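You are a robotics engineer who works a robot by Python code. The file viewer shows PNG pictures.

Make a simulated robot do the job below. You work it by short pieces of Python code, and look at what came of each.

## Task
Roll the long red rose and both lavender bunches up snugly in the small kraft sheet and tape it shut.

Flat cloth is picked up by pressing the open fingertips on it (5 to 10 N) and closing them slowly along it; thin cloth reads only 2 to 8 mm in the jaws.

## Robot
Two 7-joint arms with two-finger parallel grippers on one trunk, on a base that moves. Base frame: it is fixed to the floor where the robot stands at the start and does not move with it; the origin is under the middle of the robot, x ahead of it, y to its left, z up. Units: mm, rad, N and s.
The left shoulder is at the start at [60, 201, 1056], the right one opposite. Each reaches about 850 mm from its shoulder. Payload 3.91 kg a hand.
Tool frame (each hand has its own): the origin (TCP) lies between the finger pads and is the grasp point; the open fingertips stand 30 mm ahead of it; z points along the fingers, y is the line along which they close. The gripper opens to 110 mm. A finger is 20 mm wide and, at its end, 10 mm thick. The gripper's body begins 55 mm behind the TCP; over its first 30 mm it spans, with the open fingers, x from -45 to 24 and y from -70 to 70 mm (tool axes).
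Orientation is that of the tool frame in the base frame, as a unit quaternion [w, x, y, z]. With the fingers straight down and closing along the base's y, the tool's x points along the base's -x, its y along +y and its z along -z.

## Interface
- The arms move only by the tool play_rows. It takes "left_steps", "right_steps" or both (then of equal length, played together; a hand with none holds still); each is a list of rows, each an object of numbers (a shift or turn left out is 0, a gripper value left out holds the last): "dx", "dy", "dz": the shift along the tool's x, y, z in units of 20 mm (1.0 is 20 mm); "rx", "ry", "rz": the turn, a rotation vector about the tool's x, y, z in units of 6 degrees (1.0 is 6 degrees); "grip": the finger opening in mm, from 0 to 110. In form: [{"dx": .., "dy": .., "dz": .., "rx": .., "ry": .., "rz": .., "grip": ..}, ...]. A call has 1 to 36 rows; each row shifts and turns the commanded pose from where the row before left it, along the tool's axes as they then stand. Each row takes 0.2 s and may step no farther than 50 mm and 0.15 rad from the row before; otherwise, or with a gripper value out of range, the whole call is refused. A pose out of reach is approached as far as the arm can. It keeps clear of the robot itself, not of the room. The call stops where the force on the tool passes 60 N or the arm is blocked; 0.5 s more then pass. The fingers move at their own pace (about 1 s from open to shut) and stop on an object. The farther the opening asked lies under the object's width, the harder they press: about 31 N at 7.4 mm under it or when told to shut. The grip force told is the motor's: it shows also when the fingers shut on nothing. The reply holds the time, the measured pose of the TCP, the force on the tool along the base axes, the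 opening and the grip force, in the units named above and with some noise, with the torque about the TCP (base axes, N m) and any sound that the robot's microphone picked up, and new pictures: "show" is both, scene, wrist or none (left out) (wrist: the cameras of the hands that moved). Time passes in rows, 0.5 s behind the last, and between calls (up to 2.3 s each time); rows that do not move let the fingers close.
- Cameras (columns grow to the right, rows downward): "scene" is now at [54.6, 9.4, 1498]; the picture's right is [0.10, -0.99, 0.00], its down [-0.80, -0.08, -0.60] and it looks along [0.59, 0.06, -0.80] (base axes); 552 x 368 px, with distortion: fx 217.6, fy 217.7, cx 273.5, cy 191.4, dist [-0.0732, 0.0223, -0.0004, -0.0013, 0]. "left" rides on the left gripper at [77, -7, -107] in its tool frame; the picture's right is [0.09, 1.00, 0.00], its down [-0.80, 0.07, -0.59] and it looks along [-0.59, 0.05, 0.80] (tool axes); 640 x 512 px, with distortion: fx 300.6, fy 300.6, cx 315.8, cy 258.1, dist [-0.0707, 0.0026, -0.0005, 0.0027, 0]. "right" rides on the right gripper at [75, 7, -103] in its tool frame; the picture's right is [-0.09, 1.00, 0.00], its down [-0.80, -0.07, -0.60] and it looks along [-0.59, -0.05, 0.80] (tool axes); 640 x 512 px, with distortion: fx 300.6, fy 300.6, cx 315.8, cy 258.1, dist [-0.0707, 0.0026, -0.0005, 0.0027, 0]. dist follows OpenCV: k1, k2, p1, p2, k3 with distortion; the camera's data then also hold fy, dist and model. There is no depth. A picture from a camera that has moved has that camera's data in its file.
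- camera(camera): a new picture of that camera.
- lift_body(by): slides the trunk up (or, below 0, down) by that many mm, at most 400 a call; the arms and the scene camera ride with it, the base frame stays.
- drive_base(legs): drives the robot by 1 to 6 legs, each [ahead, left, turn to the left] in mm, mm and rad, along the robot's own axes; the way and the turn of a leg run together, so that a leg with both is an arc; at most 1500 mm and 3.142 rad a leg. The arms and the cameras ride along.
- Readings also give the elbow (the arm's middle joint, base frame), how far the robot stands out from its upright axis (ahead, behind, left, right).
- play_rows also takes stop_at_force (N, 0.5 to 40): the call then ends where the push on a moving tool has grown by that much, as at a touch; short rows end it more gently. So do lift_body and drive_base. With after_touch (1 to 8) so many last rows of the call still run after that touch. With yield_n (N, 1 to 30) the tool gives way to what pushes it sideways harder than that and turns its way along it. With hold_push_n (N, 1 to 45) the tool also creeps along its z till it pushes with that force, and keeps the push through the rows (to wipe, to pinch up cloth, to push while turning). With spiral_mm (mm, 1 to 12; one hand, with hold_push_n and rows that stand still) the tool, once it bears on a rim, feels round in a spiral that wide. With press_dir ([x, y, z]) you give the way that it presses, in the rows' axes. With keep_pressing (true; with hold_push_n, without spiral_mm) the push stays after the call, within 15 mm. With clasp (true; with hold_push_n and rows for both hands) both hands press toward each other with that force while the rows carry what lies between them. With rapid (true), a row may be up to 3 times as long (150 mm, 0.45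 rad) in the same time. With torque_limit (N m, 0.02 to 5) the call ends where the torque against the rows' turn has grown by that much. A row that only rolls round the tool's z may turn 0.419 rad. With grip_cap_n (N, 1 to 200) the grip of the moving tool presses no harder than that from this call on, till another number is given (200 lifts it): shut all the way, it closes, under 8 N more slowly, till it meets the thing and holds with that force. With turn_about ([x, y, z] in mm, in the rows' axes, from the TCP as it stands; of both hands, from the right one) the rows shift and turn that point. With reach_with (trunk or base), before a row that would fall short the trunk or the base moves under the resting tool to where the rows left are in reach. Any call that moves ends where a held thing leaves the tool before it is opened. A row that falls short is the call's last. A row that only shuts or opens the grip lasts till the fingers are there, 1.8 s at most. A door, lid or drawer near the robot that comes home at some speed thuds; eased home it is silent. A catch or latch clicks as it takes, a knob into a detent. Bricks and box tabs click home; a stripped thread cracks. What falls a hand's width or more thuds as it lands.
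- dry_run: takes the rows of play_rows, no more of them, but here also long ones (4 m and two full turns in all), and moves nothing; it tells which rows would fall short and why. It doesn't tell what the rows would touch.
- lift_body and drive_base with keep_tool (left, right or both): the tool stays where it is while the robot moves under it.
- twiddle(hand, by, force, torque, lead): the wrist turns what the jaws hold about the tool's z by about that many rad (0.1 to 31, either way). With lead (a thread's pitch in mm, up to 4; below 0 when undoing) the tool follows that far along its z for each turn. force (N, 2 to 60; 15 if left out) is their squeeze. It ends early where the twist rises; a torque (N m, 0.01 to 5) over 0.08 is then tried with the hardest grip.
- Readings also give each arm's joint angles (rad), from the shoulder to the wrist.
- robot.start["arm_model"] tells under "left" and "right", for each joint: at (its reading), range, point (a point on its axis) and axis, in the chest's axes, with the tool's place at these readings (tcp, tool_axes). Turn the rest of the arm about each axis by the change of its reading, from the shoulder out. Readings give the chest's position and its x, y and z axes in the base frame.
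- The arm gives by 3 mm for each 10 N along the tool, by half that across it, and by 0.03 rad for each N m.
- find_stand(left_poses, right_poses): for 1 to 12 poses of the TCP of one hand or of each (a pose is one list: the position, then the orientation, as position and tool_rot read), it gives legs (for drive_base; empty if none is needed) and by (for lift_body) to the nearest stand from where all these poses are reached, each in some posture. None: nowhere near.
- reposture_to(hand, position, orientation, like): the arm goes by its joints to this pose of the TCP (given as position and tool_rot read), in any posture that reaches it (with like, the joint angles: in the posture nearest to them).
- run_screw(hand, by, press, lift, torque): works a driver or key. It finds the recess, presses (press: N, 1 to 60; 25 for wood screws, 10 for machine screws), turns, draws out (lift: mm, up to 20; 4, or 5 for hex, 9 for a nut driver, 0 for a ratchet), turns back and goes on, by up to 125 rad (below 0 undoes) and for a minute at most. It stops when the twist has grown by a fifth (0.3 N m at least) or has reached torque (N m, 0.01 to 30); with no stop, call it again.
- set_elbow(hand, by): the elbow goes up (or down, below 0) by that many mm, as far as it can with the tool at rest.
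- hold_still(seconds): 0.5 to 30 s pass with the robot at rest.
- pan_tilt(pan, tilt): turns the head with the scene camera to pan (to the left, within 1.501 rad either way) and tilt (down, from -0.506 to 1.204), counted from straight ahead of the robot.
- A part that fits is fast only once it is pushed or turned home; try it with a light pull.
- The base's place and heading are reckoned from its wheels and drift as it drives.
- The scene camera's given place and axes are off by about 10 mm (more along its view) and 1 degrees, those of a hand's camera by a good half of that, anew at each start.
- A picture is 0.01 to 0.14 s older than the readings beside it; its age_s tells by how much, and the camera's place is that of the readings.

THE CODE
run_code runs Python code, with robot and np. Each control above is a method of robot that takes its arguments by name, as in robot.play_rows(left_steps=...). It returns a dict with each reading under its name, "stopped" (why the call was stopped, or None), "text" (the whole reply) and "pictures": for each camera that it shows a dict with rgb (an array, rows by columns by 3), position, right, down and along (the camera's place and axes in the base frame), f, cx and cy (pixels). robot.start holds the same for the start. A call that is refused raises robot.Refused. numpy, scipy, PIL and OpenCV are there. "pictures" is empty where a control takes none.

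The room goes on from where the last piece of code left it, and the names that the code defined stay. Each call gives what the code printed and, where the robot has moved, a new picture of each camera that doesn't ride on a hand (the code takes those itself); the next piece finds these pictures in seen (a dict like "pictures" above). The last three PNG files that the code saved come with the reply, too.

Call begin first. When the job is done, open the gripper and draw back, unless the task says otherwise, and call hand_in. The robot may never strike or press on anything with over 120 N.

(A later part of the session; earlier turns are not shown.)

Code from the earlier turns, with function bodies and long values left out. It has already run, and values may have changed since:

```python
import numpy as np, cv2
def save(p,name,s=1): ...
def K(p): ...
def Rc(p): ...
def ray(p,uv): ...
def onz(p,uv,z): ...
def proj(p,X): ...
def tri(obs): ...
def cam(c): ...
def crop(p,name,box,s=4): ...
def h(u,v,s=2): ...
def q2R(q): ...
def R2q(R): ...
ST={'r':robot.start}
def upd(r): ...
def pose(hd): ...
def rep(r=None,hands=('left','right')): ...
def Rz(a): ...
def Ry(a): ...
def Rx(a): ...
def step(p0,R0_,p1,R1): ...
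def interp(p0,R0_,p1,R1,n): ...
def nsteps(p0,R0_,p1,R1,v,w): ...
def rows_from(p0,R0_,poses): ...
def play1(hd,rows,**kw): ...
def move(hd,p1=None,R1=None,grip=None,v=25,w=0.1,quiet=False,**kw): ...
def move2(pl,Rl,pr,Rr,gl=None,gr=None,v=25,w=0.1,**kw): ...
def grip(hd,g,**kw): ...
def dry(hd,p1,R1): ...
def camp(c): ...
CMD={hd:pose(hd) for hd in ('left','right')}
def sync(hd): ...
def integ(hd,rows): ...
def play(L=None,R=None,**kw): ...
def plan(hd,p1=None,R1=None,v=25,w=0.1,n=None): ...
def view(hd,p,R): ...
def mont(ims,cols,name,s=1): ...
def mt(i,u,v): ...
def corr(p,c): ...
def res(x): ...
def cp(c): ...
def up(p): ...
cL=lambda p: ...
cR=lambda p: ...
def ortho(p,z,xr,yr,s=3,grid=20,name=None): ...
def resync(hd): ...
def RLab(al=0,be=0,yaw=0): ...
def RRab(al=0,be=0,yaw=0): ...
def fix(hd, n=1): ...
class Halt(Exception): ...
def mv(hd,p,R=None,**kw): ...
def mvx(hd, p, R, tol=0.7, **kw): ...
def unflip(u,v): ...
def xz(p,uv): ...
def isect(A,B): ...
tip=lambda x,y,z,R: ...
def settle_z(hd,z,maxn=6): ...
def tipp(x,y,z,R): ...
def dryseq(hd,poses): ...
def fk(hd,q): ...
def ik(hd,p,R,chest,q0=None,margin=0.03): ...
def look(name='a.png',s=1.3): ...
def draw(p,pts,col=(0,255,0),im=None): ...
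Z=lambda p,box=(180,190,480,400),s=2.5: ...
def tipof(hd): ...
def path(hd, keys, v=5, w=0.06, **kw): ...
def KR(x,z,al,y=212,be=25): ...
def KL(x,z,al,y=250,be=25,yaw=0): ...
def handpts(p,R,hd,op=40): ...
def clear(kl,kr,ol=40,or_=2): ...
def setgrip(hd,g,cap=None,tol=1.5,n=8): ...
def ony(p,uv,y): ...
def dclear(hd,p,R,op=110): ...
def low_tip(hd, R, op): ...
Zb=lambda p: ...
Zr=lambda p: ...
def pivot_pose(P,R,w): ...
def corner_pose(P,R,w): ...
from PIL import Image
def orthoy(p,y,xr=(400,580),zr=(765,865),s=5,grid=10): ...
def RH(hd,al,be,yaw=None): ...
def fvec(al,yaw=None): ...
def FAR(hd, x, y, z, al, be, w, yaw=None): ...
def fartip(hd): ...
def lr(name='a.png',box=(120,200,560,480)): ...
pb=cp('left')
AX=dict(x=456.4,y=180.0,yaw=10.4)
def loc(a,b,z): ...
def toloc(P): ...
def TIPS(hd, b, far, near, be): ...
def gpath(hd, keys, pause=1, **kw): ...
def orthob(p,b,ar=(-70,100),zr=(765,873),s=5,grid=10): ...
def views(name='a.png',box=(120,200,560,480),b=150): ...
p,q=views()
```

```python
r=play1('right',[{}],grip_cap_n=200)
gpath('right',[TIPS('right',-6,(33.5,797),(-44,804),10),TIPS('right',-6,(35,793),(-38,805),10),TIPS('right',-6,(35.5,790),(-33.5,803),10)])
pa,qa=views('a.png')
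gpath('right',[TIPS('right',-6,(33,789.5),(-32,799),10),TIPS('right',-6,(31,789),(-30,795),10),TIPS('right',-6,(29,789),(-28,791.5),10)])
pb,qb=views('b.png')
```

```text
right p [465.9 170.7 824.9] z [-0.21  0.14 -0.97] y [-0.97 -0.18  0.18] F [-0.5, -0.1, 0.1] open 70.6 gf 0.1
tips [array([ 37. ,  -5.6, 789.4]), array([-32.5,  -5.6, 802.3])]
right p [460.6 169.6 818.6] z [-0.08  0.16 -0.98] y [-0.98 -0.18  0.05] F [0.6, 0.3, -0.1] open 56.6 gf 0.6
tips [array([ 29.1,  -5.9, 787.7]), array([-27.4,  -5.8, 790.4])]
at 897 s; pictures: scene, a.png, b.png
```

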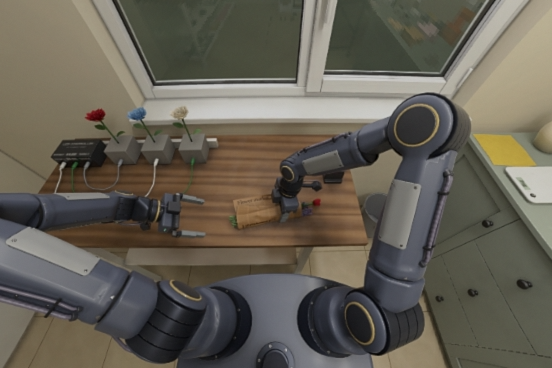

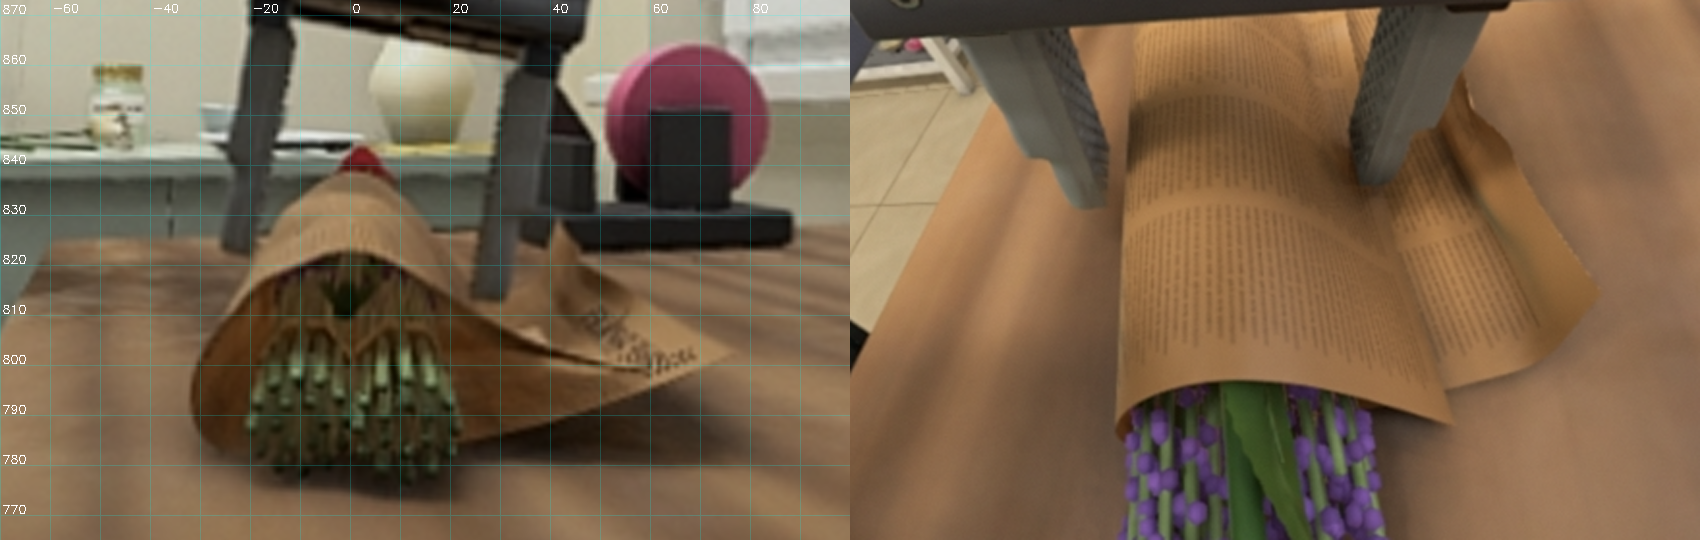

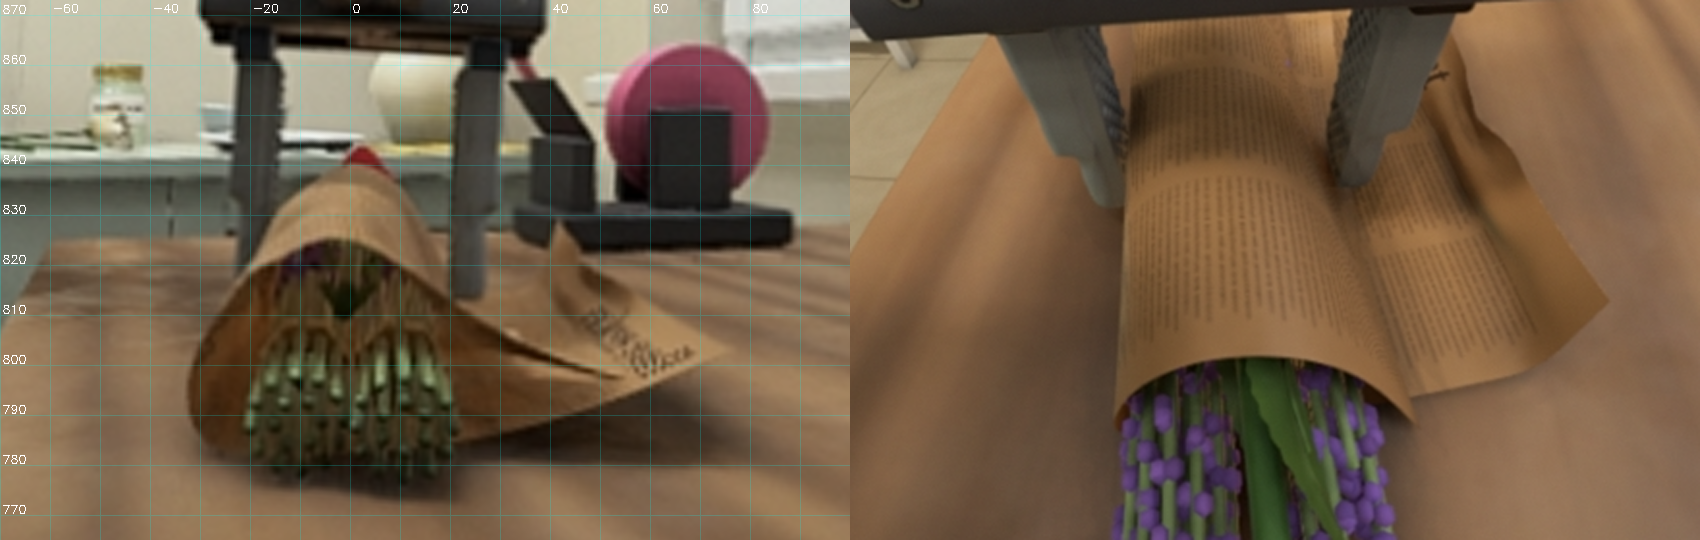

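```python
gpath('right',[TIPS('right',-6,(29,789),(-34,793),10),TIPS('right',-6,(28.5,789),(-33,805),10),TIPS('right',-6,(27,789),(-27,806),10),TIPS('right',-6,(25.5,789.5),(-23,806),10)])
pa,qa=views('a.png')
def CG(hd,b,c,al,be):
    R=RH(hd,al,be,AX['yaw']); return loc(c[0],b,c[1])-30*R[:,2],R
path('right',[CG('right',-6,(0.5,797.5),0,10),CG('right',-6,(-1.5,797.5),20,10)],v=4,w=0.05)
print([toloc(t) for t in fartip('right')])
pb,qb=views('b.png')
```

```text
right p [469.1 171.  826.1] z [-0.34  0.11 -0.93] y [-0.93 -0.17  0.32] F [-0.3, 0.1, 0.9] open 50.6 gf 0.2
tips [array([ 25.3,  -5.9, 790. ]), array([-22.6,  -5.9, 806.3])]
right p [447.3 167.3 825.8] z [ 0.3   0.23 -0.93] y [-0.93 -0.17 -0.34] F [-0.1, -0.7, 0.5] open 50.6 gf 0.1
[array([ 22.5,  -5.7, 806.6]), array([-25. ,  -5.6, 789.4])]
at 903 s; pictures: scene, a.png, b.png
```

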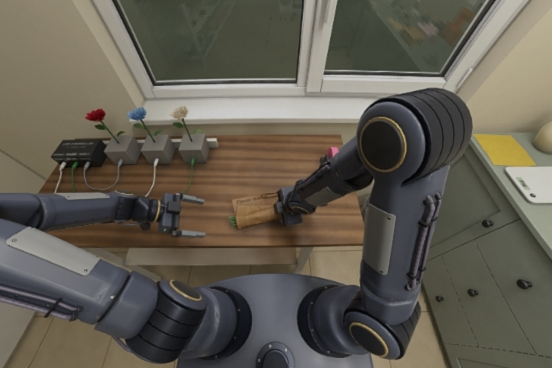

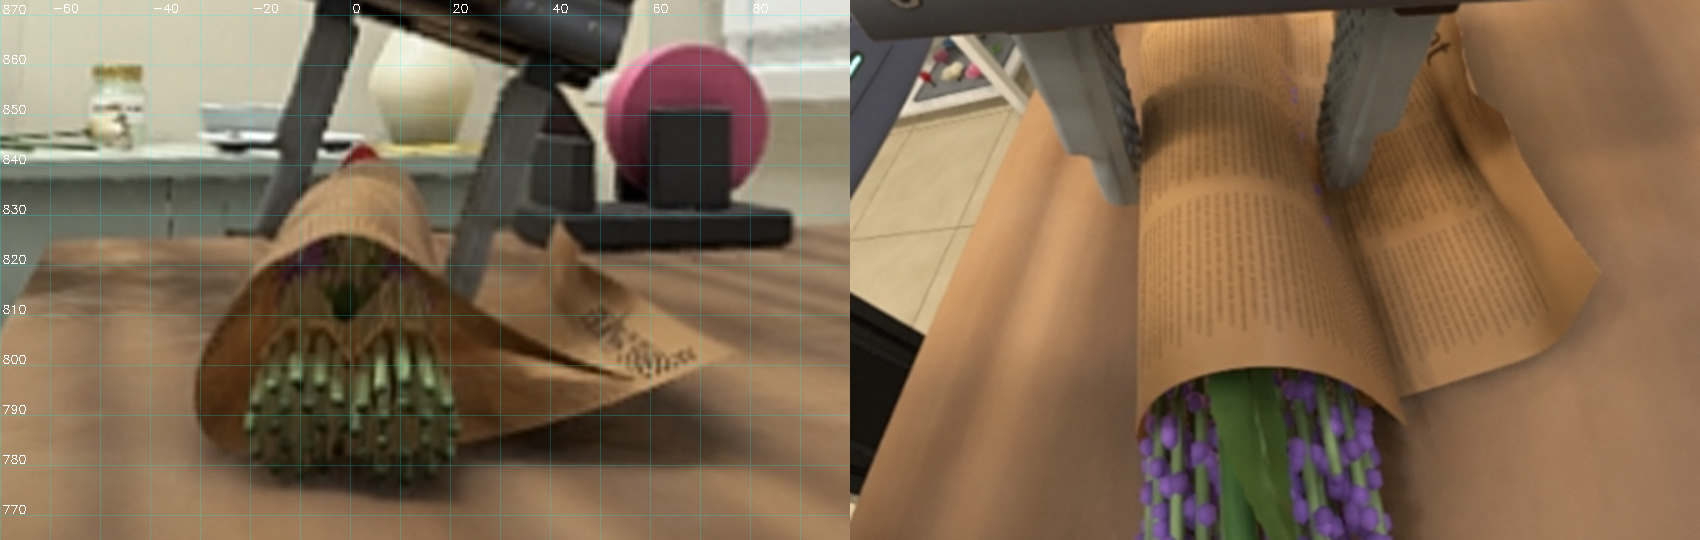

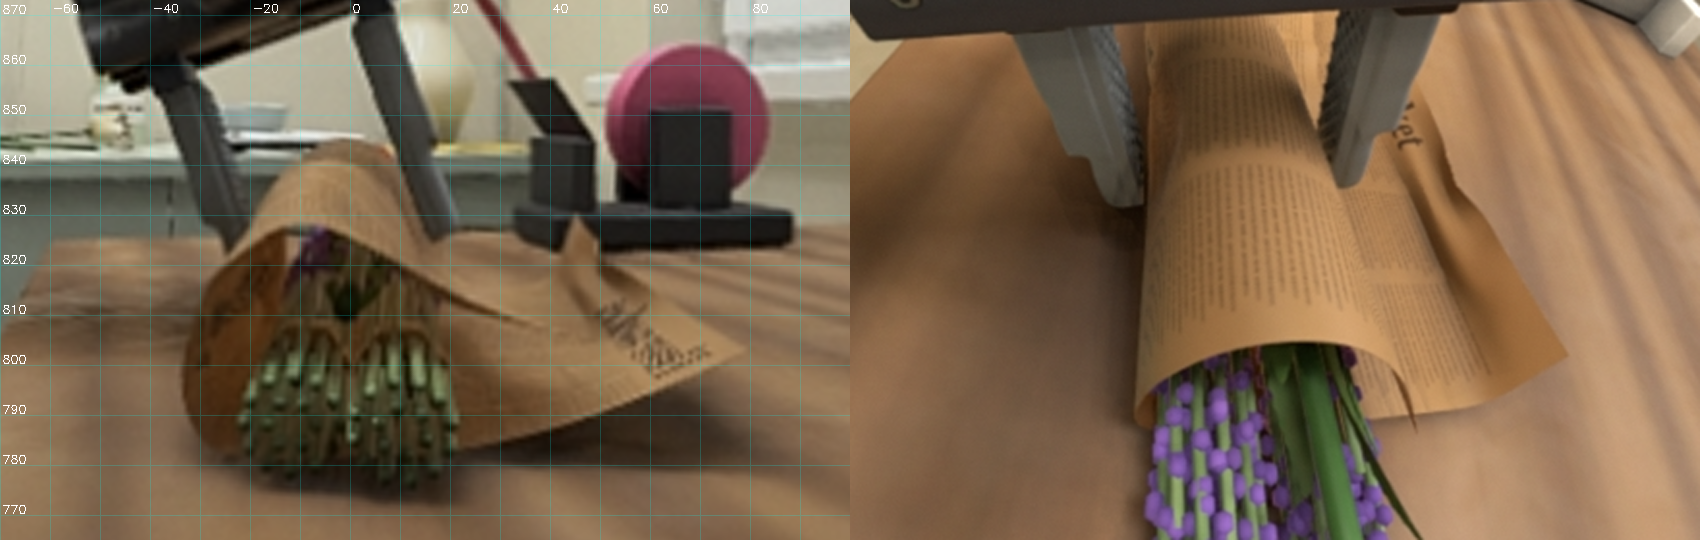

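```python
for b_ in (50,55,62):
    for be in (15,20):
        k=TIPS('left',b_,(38,790),(-42,790),be); print(b_,be,clear(k[:2],CMD['right'],80,51))
mv('left',[440,400,920],RLab(0,30,8),grip=84)
k=TIPS('left',75,(42,880),(-42,880),18); mv('left',*k[:2])
k=TIPS('left',58,(42,840),(-42,840),18); mvx('left',*k[:2])
def orthol(p,z,ar=(-60,100),br=(-20,190),s=4.5,grid=10):
    As=np.arange(ar[1],ar[0],-1/s); bs=np.arange(br[1],br[0],-1/s)
    B,A=np.meshgrid(bs,As)
    P=(np.stack([A,B,np.full_like(A,z)],-1).reshape(-1,3))@Rz(AX['yaw']).T+[AX['x'],AX['y'],0]
    c=(P-p['position'])@Rc(p); n=c[:,:2]/np.maximum(c[:,2:],1e-3); r2=(n**2).sum(1,keepdims=True)
    k1,k2,p1,p2,_=p['dist']; x,y_=n[:,:1],n[:,1:]
    f=1+k1*r2+k2*r2**2
    u=(x*f+2*p1*x*y_+p2*(r2+2*x*x))*p['f']+p['cx']; v=(y_*f+p1*(r2+2*y_*y_)+2*p2*x*y_)*p['fy']+p['cy']
    u[r2>3.5]=-10
    im=cv2.remap(p['rgb'],u.reshape(A.shape).astype('f4'),v.reshape(A.shape).astype('f4'),cv2.INTER_CUBIC)
    o=im.copy()
    for x in range(int(np.ceil(ar[0]/grid))*grid,int(ar[1]),grid):
        r_=int(round((ar[1]-x)*s)); cv2.line(o,(0,r_),(im.shape[1],r_),(0,255,255),1)
        for q in (im,o): cv2.putText(q,str(x),(2,r_-2),0,0.4,(255,255,255),1)
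    for y in range(int(np.ceil(br[0]/grid))*grid,int(br[1]),grid):
        c_=int(round((br[1]-y)*s)); cv2.line(o,(c_,0),(c_,im.shape[0]),(0,255,255),1)
        if y%20==0:
            for q in (im,o): cv2.putText(q,str(y),(c_+2,12),0,0.4,(255,255,255),1)
    return cv2.addWeighted(im,0.8,o,0.2,0)
p,q=lr(); Image.fromarray(orthol(p,802)).save('b.png'); print(toloc(p['position']))
```

```text
50 15 (5.4, 7.4, 3.7)
50 20 (13.4, 6.6, 3.7)
55 15 (10.2, 7.4, 3.7)
55 20 (18.3, 6.6, 3.7)
62 15 (17.1, 7.4, 3.7)
62 20 (25.3, 6.6, 3.7)
left p [438.9 399.6 922.3] z [ 0.07 -0.49 -0.87] y [0.99 0.14 0.  ] F [-0.6, 0.0, -0.9] open 91.7 gf 0.0
left p [444.  259.6 910.6] z [ 0.06 -0.3  -0.95] y [0.98 0.18 0.  ] F [0.3, -1.0, 0.1] open 83.8 gf 0.1
left p [445.3 247.3 868.5] z [ 0.06 -0.3  -0.95] y [0.98 0.18 0.  ] F [0.3, -0.3, 1.0] open 83.8 gf 0.0
[-11.  175.5 947.6]
at 907 s; pictures: scene, a.png, b.png
```

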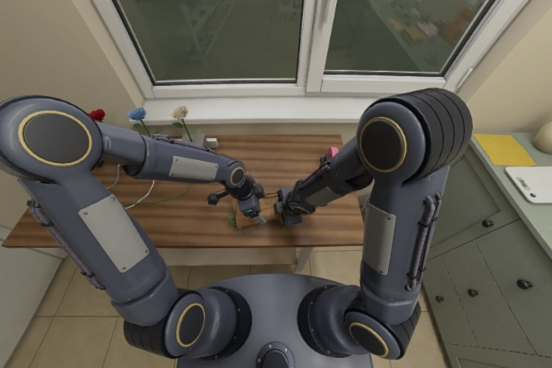

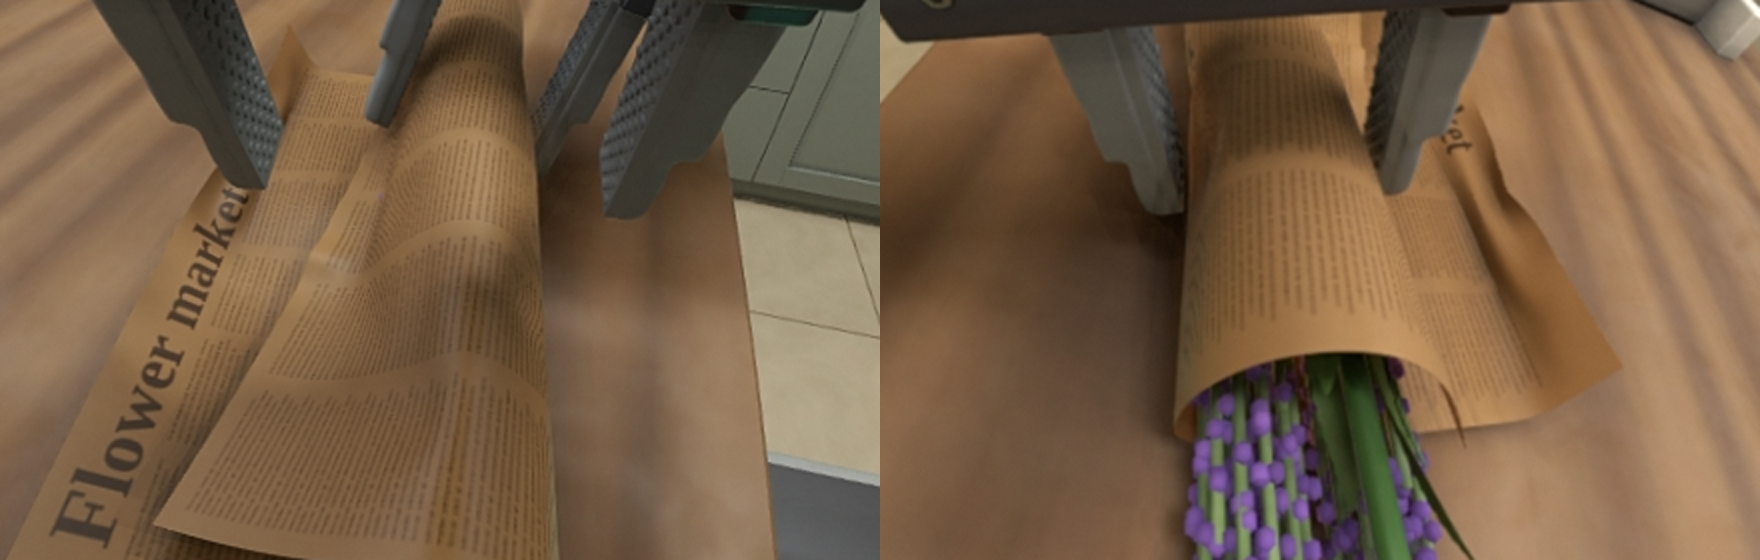

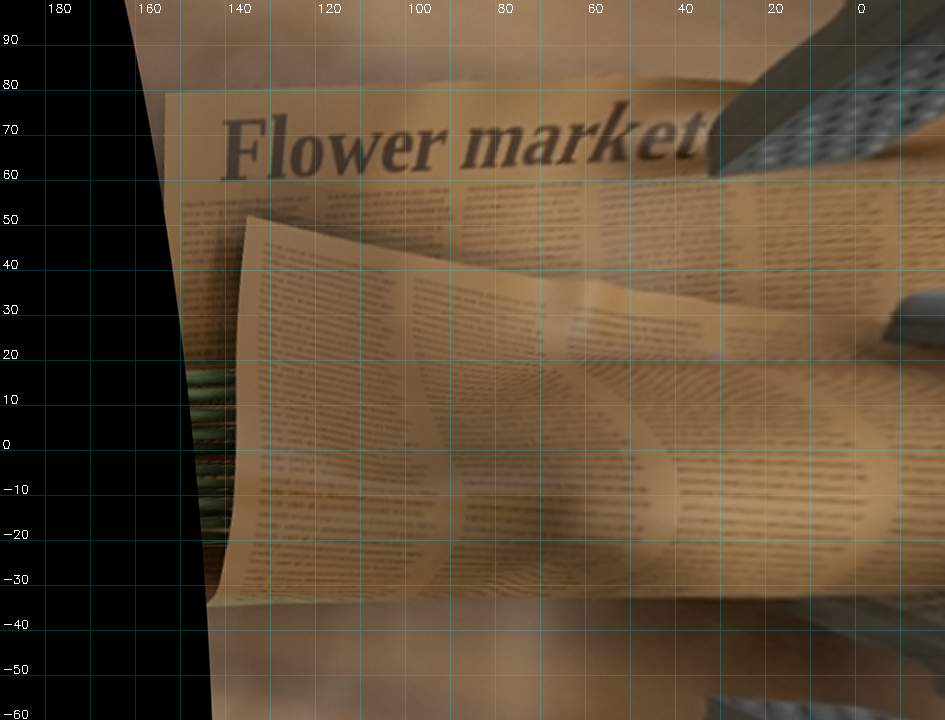

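```python
play1('left',[{}],grip_cap_n=200)
k=TIPS('left',56,(43,800),(-41,803),18); mvx('left',*k[:2],v=12)
gpath('left',[TIPS('left',56,(41,799),(-33,803),18)])
pa=cp('left')
gpath('left',[TIPS('left',56,(38,795.5),(-32,800),18),TIPS('left',56,(34.5,792),(-31,797),18)])
pb=cp('left')
gpath('left',[TIPS('left',56,(31,790),(-30,794),18),TIPS('left',56,(27.5,789),(-29,791),18)])
pc=cp('left')
b=(160,200,460,511)
mont([Z(x,b,2) for x in (pa,pb,pc)],3,'a.png',1)
```

```text
left p [446.9 246.  831. ] z [ 0.02 -0.3  -0.95] y [ 0.98  0.18 -0.03] F [-0.4, -1.3, 0.0] open 83.8 gf 0.0
left p [449.4 246.8 830. ] z [ 0.01 -0.31 -0.95] y [ 0.98  0.18 -0.05] F [-0.7, -0.2, 0.4] open 73.9 gf 0.1
tips [array([ 40.6,  57.7, 799.6]), array([-33.2,  57.7, 803.4])]
left p [448.  247.5 821.9] z [-0.01 -0.31 -0.95] y [ 0.98  0.18 -0.07] F [0.3, -0.1, -1.0] open 69.0 gf 0.1
tips [array([ 36.2,  58.7, 790.9]), array([-32.6,  58.9, 795.9])]
left p [444.1 244.9 820.1] z [ 0.02 -0.31 -0.95] y [ 0.98  0.18 -0.03] F [-0.2, -0.7, -0.1] open 55.1 gf 0.0
tips [array([ 26.2,  56.8, 790.6]), array([-28.9,  57. , 792.5])]
at 913 s; pictures: scene, a.png
```

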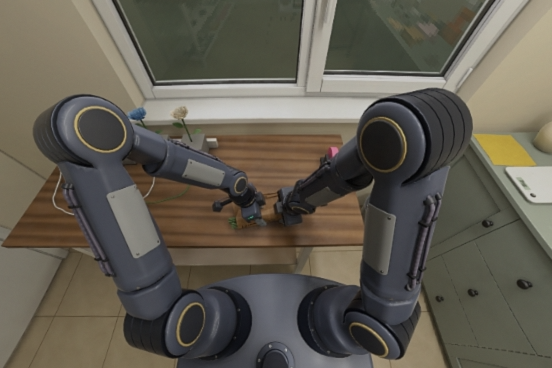

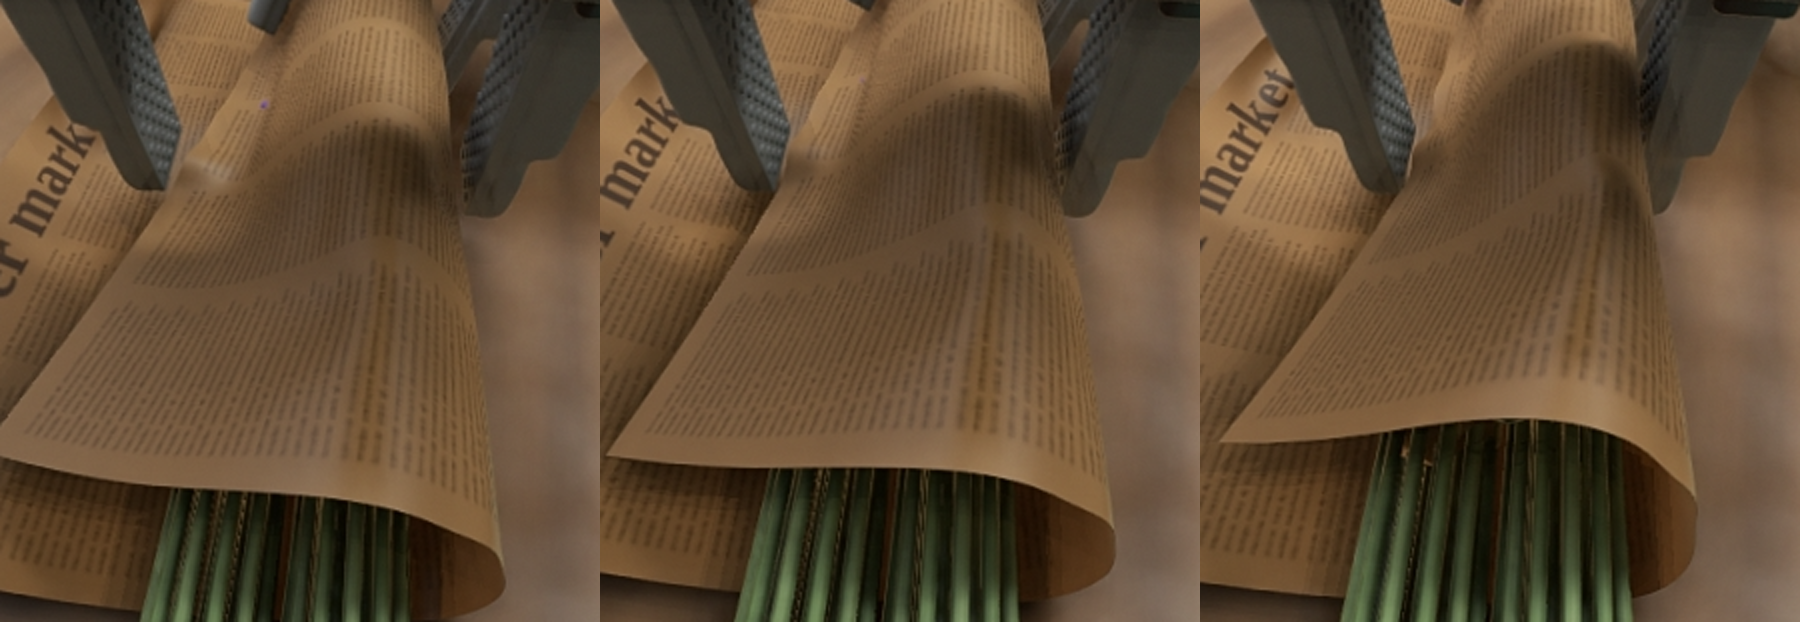

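```python
p=cp('left'); q=cp('right')
mont([Z(p,(220,210,320,330),7),Z(q,(310,190,410,310),7)],2,'a.png',1)
Image.fromarray(up(q)).resize((1280,1024),Image.BICUBIC).save('b.png')
```

```text
at 913 s; pictures: a.png, b.png
```

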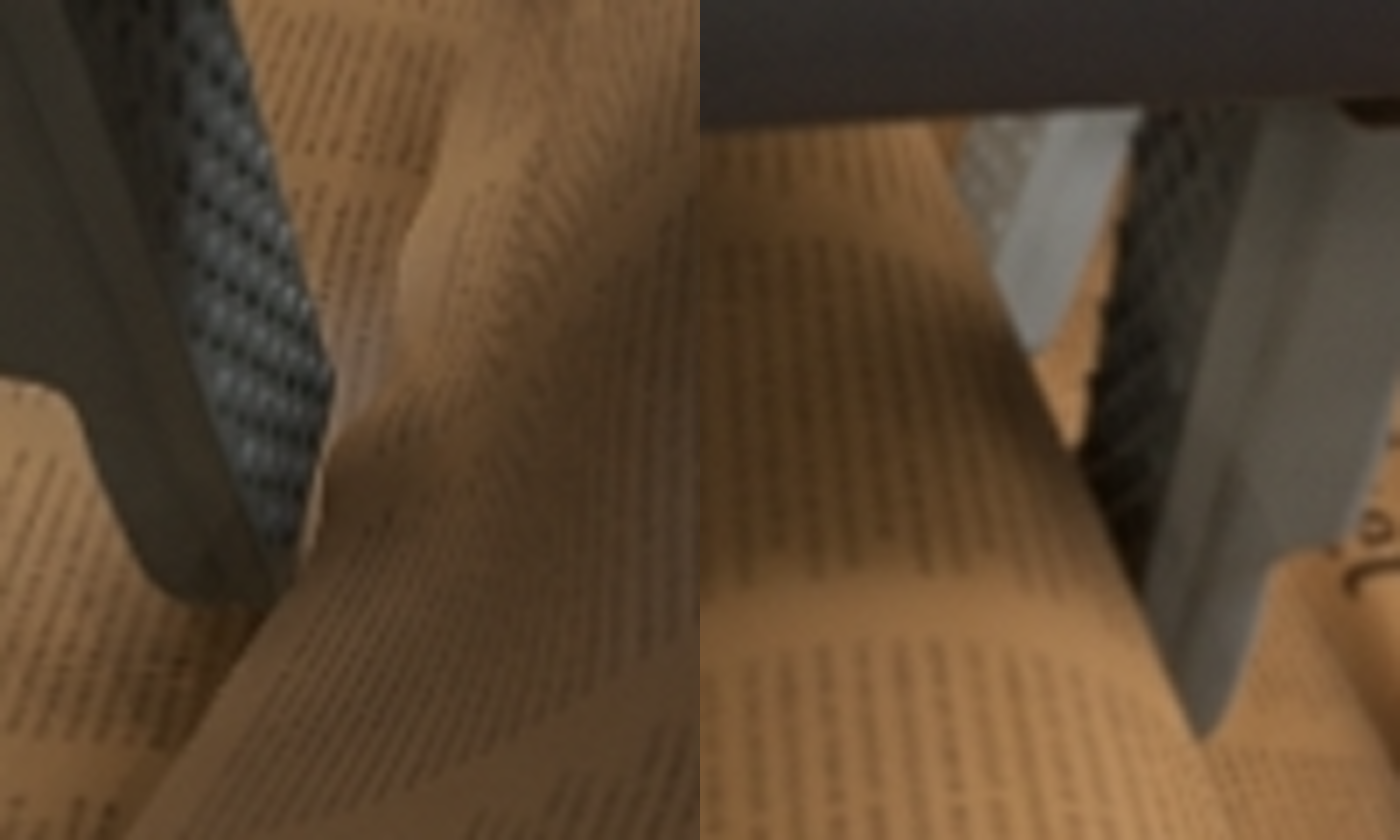

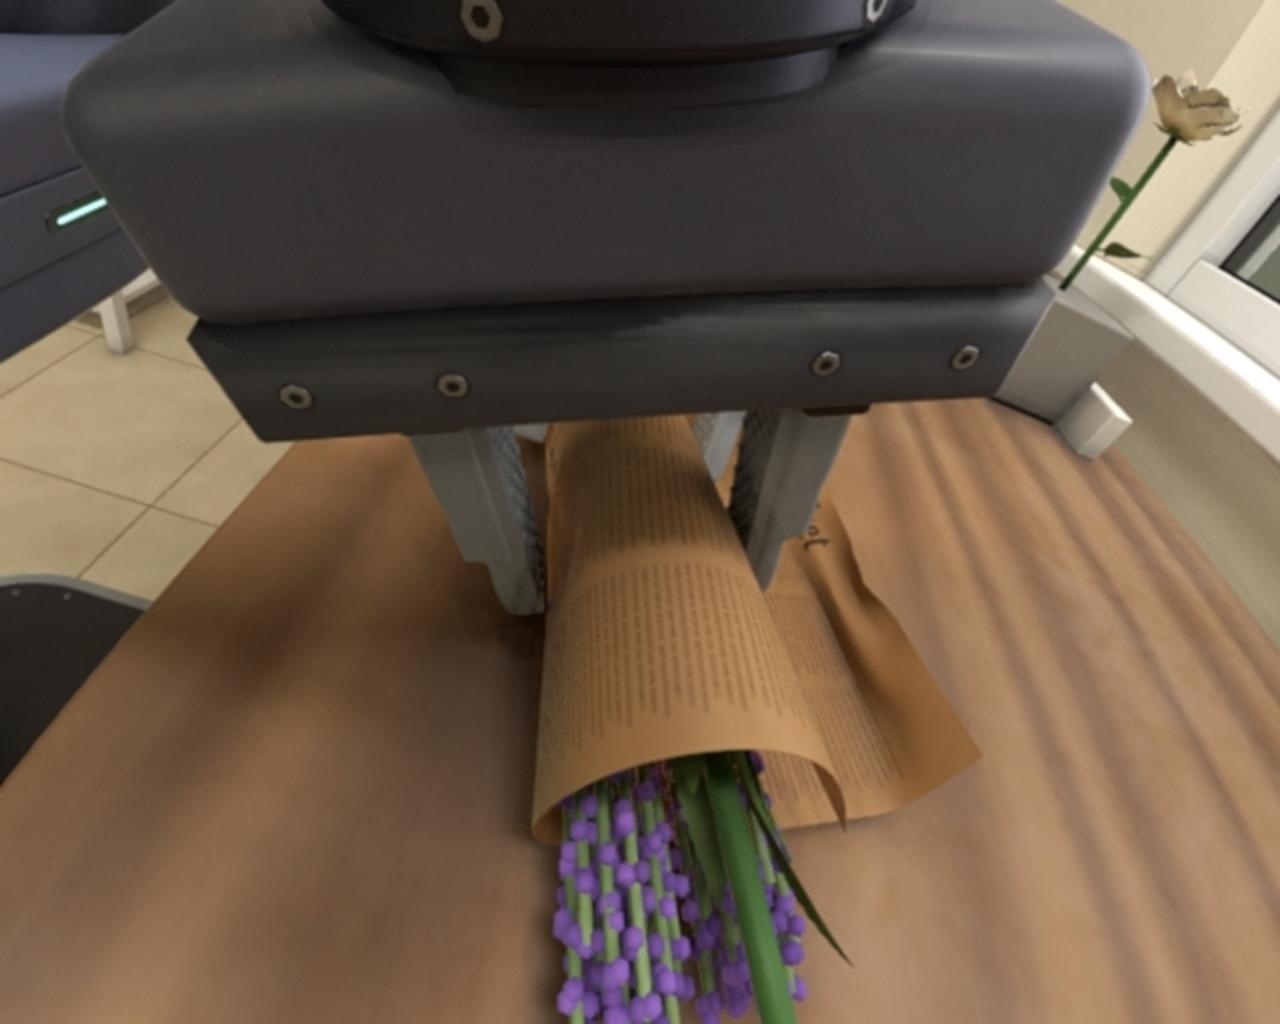

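```python
gpath('left',[TIPS('left',56,(23.5,789),(-28,790),18)])
gpath('right',[TIPS('right',-6,(34,809),(-29,791),10),TIPS('right',-6,(48,812),(-34,797),10)])
k=TIPS('right',-15,(48,865),(-34,860),10); mv('right',*k[:2],v=15)
def PK(hd,a,b,z,al,be):
    R=RH(hd,al,be,AX['yaw']); return loc(a,b,z)-30*R[:,2],R
for al,be in ((-40,15),(-45,15),(-45,20),(-50,20)):
    k=PK('right',70,50,797,al,be); print(al,be,clear(CMD['left'],k,52,22),dclear('right',*k,22)); dry('right',*k)
mv('right',*PK('right',90,0,870,-25,15),grip=24)
mvx('right',*PK('right',105,45,835,-45,15))
p,q=lr(); Image.fromarray(orthol(p,803,ar=(-50,110),br=(-40,170))).save('b.png'); print(toloc(p['position']),toloc(q['position']))
```

```text
left p [442.1 244.3 819. ] z [ 0.03 -0.31 -0.95] y [ 0.98  0.18 -0.02] F [0.2, 0.3, 0.1] open 51.6 gf 0.5
tips [array([ 22.7,  56.5, 789.9]), array([-28.9,  56.8, 791. ])]
right p [460.2 169.7 832.7] z [ 0.14  0.2  -0.97] y [-0.97 -0.18 -0.18] F [0.7, -0.1, -0.7] open 83.9 gf 0.0
tips [array([ 48.4,  -5.6, 811. ]), array([-34.2,  -5.8, 796.2])]
right p [467.1 160.4 891.7] z [ 0.03  0.18 -0.98] y [-0.98 -0.18 -0.06] F [0.1, -0.6, -0.2] open 83.9 gf 0.1
-40 15 (1.8, 5.7, 1.5) 115.6
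every row is in reach
-45 15 (2.4, 5.7, 0.3) 115.9
every row is in reach
-45 20 (2.7, 5.7, -0.3) 102.0
every row is in reach
-50 20 (8.6, 5.7, -1.3) 102.2
every row is in reach
right p [560.3 192.5 895.9] z [-0.45  0.18 -0.87] y [-0.89 -0.17  0.42] F [0.9, -0.7, -0.5] open 24.5 gf 0.1
right p [572.8 238.9 853.7] z [-0.72  0.13 -0.68] y [-0.7  -0.13  0.71] F [0.0, 0.8, -0.2] open 24.5 gf 0.0
[ -9.6 175.2 895.8] [188.8 -75.1 925.4]
at 921 s; pictures: scene, a.png, b.png
```

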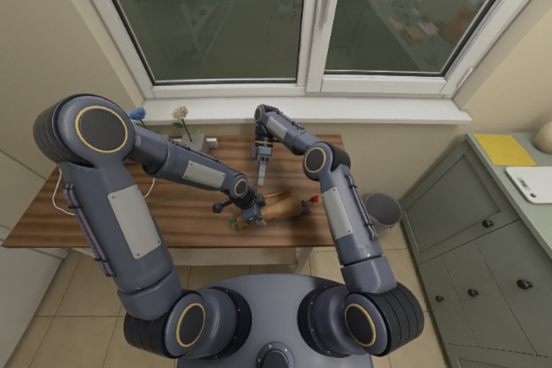

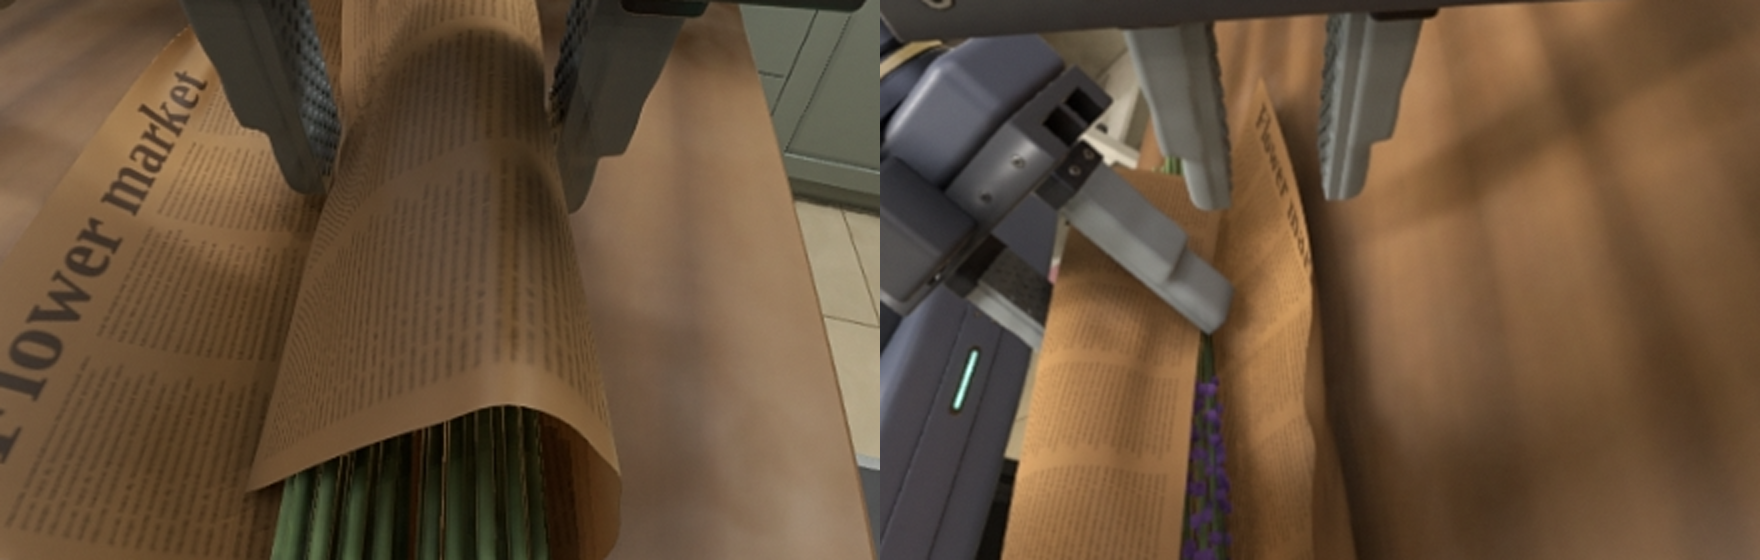

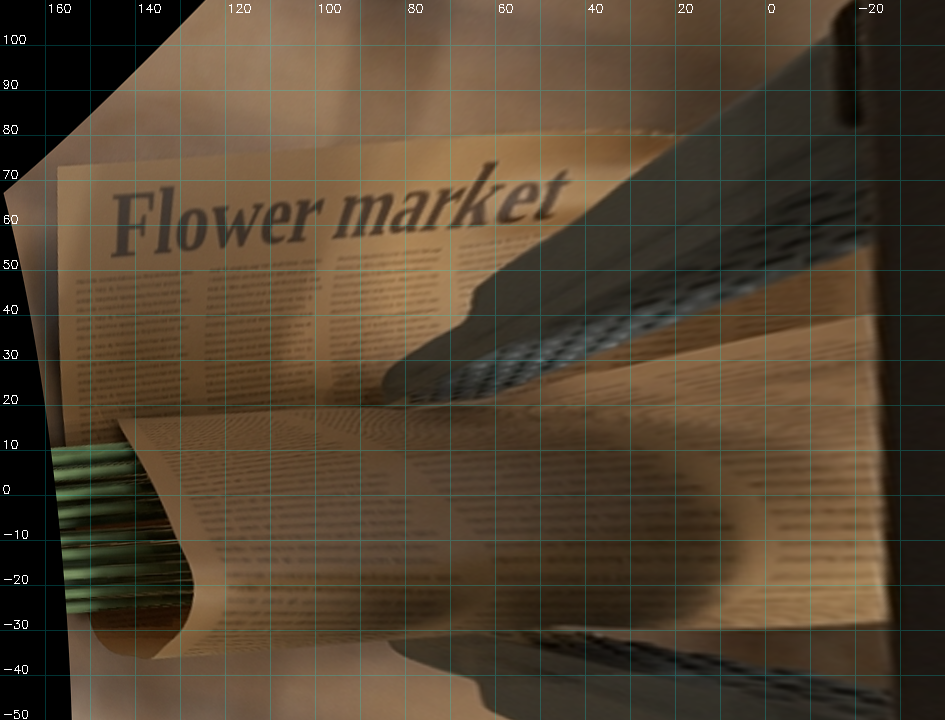

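```python
ims=[]
for z in (798,806):
    ims+= [orthol(p,z,ar=(20,110),br=(-30,170),s=4),orthol(q,z,ar=(20,110),br=(-30,170),s=4)]
mont(ims,2,'a.png',1)
```

```text
at 921 s; pictures: a.png
```

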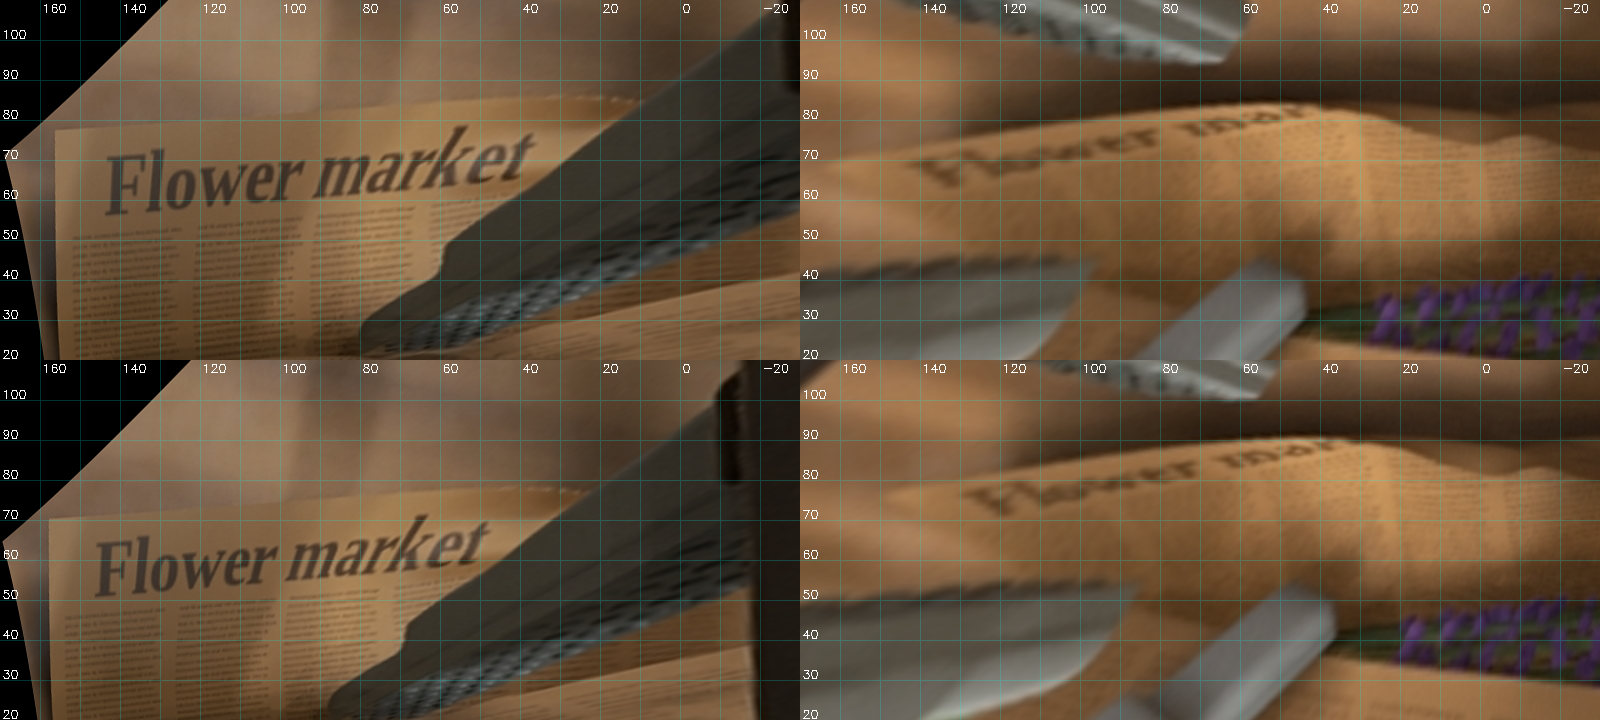

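```python
def FK(hd,a,b,z,al,be,w):
    P=loc(a,b,z); return FAR(hd,P[0],P[1],P[2],al,be,w,AX['yaw'])
for be in (10,15,20):
    k=FK('right',75,54,790,-50,be,18); print(be,clear(CMD['left'],k,52,18)); dry('right',*k)
mv('right',*FK('right',98,54,805,-50,15,18),grip=18,v=12)
mvx('right',*FK('right',92,54,790.5,-50,15,18),v=8)
print([toloc(t) for t in fartip('right')])
qa=cp('right')
mv('right',*FK('right',76,54,790.5,-50,15,18),v=3)
print([toloc(t) for t in fartip('right')])
p=cp('left'); q=cp('right')
mont([Z(qa,(240,200,420,380),3.3),Z(q,(240,200,420,380),3.3),Z(p,(100,170,280,350),3.3)],3,'a.png',1)
```

```text
10 (5.3, 5.7, 1.2)
every row is in reach
15 (6.7, 5.7, 0.7)
every row is in reach
20 (6.9, 5.7, 0.1)
every row is in reach
!! off command right [ 3.4 -1.8  8.7]
right p [564.  244.3 839.2] z [-0.75  0.13 -0.64] y [-0.66 -0.13  0.74] F [-0.8, 0.4, 1.0] open 18.3 gf 0.1
  >> right hand out of reach, approached as far as the arm can: row 3 (row 3: joint 6 at its end (1 is at the shoulder); short by 10.0 mm and 0.035 rad)
!! off command right [ 4.7 -2.4  5.6]
right p [559.4 242.6 821.6] z [-0.75  0.13 -0.65] y [-0.66 -0.13  0.74] F [0.1, -0.6, -0.9] open 18.3 gf 0.1
[array([ 97.2,  50.9, 795.4]), array([ 85. ,  50.8, 809. ])]
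!! off command right [ 3.6 -1.9  6.5]
right p [542.5 240.3 822.5] z [-0.75  0.13 -0.65] y [-0.66 -0.12  0.74] F [-1.3, 0.4, 0.1] open 18.3 gf 0.0
[array([ 80.2,  51.8, 796.3]), array([ 67.9,  51.7, 809.9])]
at 924 s; pictures: scene, a.png
```

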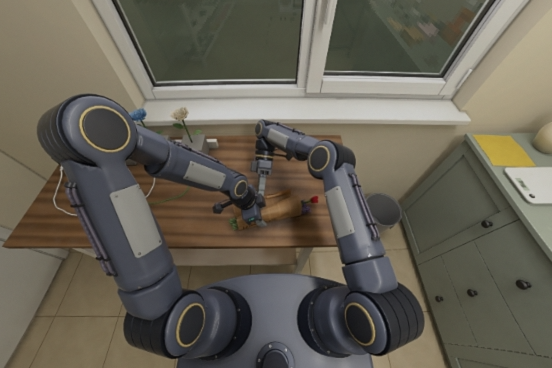

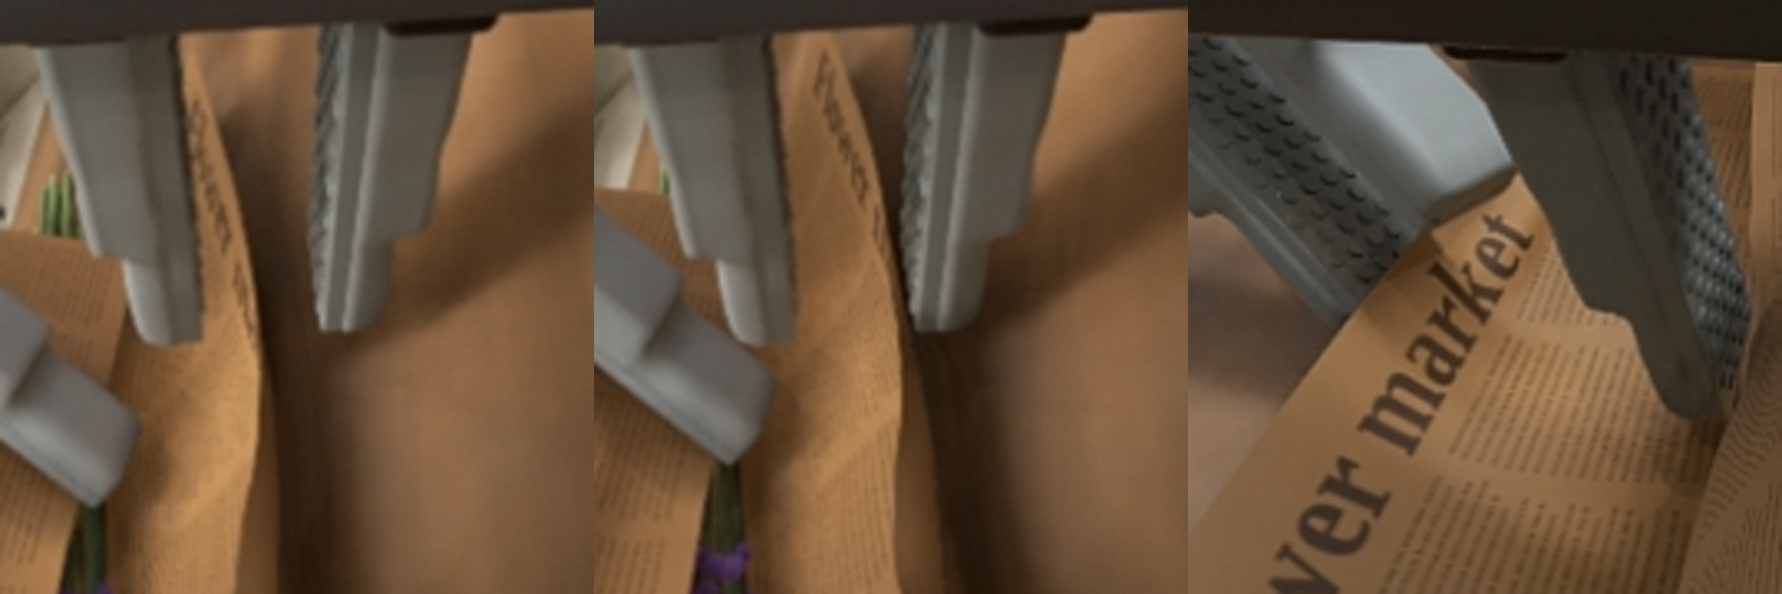

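```python
sync('right'); r=ST['r']; print(r['text'])
for al,be in ((-48,15),(-46,18),(-45,22),(-48,22),(-50,25)):
    k=FK('right',76,54,790.5,al,be,18); k2=FK('right',105,54,790.5,al,be,2)
    print(al,be,clear(CMD['left'],k,52,18)); dryseq('right',[k,k2])
```

```text
time_s: 924.4
left_position: [442.5, 244.4, 818.6]
left_tool_rot: [0.113, 0.632, 0.759, -0.108]
left_contact_force: [0.4, 0.3, 0.7]
left_wrist_torque: [-0.01, 0.04, 0.0]
left_opening: 51.6
left_gripper_force: 0.3
left_joint angles: [-0.161, 0.7, 0.129, 2.105, -0.403, 0.34, -0.752]
left_elbow: [341.7, 453.8, 1274.0]
right_position: [542.5, 240.3, 822.5]
right_tool_rot: [0.231, 0.662, -0.62, -0.352]
right_contact_force: [-1.3, 0.4, 0.1]
right_wrist_torque: [0.03, 0.01, -0.02]
right_opening: 18.3
right_gripper_force: 0.0
right_joint angles: [-0.223, 1.48, 0.274, 0.667, -0.098, 1.855, -1.094]
right_elbow: [451.9, 55.6, 1072.5]
right joints allow a turn about the tool's z of: [4.363, -2.094]
trunk travel left (down, up): [-458.0, 132.0]
robot x, y, heading: [65.6, 198.9, -0.009]
stands out: [694.0, 287.0, 326.0, 287.0]
chest position: [66.6, 199.4, 1018.0]
chest axes: [[1.0, -0.0038, -0.0025], [0.0038, 1.0, -0.0004], [0.0025, 0.0004, 1.0]]
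head pan, tilt: [0.0, 1.0]
stops so far: 1
-48 15 (4.5, 5.7, 1.3)
right hand would fall short: row 2 (row 2: joint 6 at its end (1 is at the shoulder); short by 7.0 mm and 0.0 rad; no clear posture reaches the last pose from here; it does with the base 100.0 mm ahead and 0.0 to the left; it does with the tool turned by [0.0, -0.262, -0.052] rad about the base axes; with reach_with the robot looks for a place from which the rows are in reach)
-46 18 (2.3, 5.7, 1.2)
every row is in reach
-45 22 (2.0, 5.7, 0.8)
every row is in reach
-48 22 (5.1, 5.7, 0.6)
every row is in reach
-50 25 (9.3, 5.7, 0.1)
every row is in reach
at 924 s; pictures: scene
```

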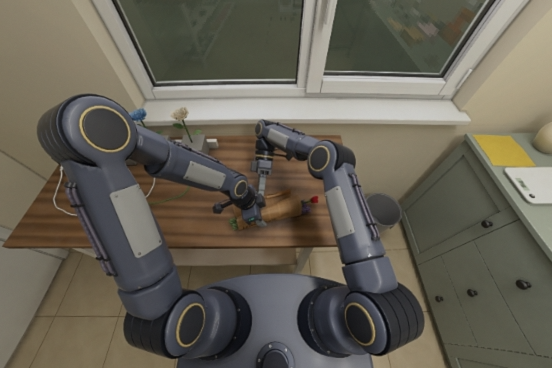

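```python
mv('right',*FK('right',88,52,797,-49,18,18),v=5)
mvx('right',*FK('right',88,54,791.3,-50,24,18),v=4)
print([toloc(t) for t in fartip('right')])
mv('right',*FK('right',75,54,791.0,-50,24,18),v=3)
print([toloc(t) for t in fartip('right')],clear(pose('left'),pose('right'),52,18))
p=cp('left'); q=cp('right')
mont([Z(q,(240,200,420,380),4),Z(p,(100,170,280,350),4)],2,'a.png',1)
```

```text
right p [551.  240.2 824. ] z [-0.76  0.17 -0.62] y [-0.64 -0.12  0.76] F [0.3, 0.5, -0.1] open 18.3 gf 0.1
right p [549.6 238.4 816.4] z [-0.76  0.27 -0.59] y [-0.63 -0.11  0.77] F [0.5, 0.3, 0.3] open 18.3 gf 0.0
[array([ 87.1,  52.6, 791.7]), array([ 75.4,  52.8, 805.7])]
right p [538.1 238.7 815.5] z [-0.76  0.27 -0.59] y [-0.63 -0.11  0.77] F [0.4, 0.2, 0.3] open 18.3 gf 0.1
[array([ 75.9,  55. , 790.8]), array([ 64.1,  55.1, 804.8])] (8.4, 6.3, 0.7)
at 928 s; pictures: scene, a.png
```

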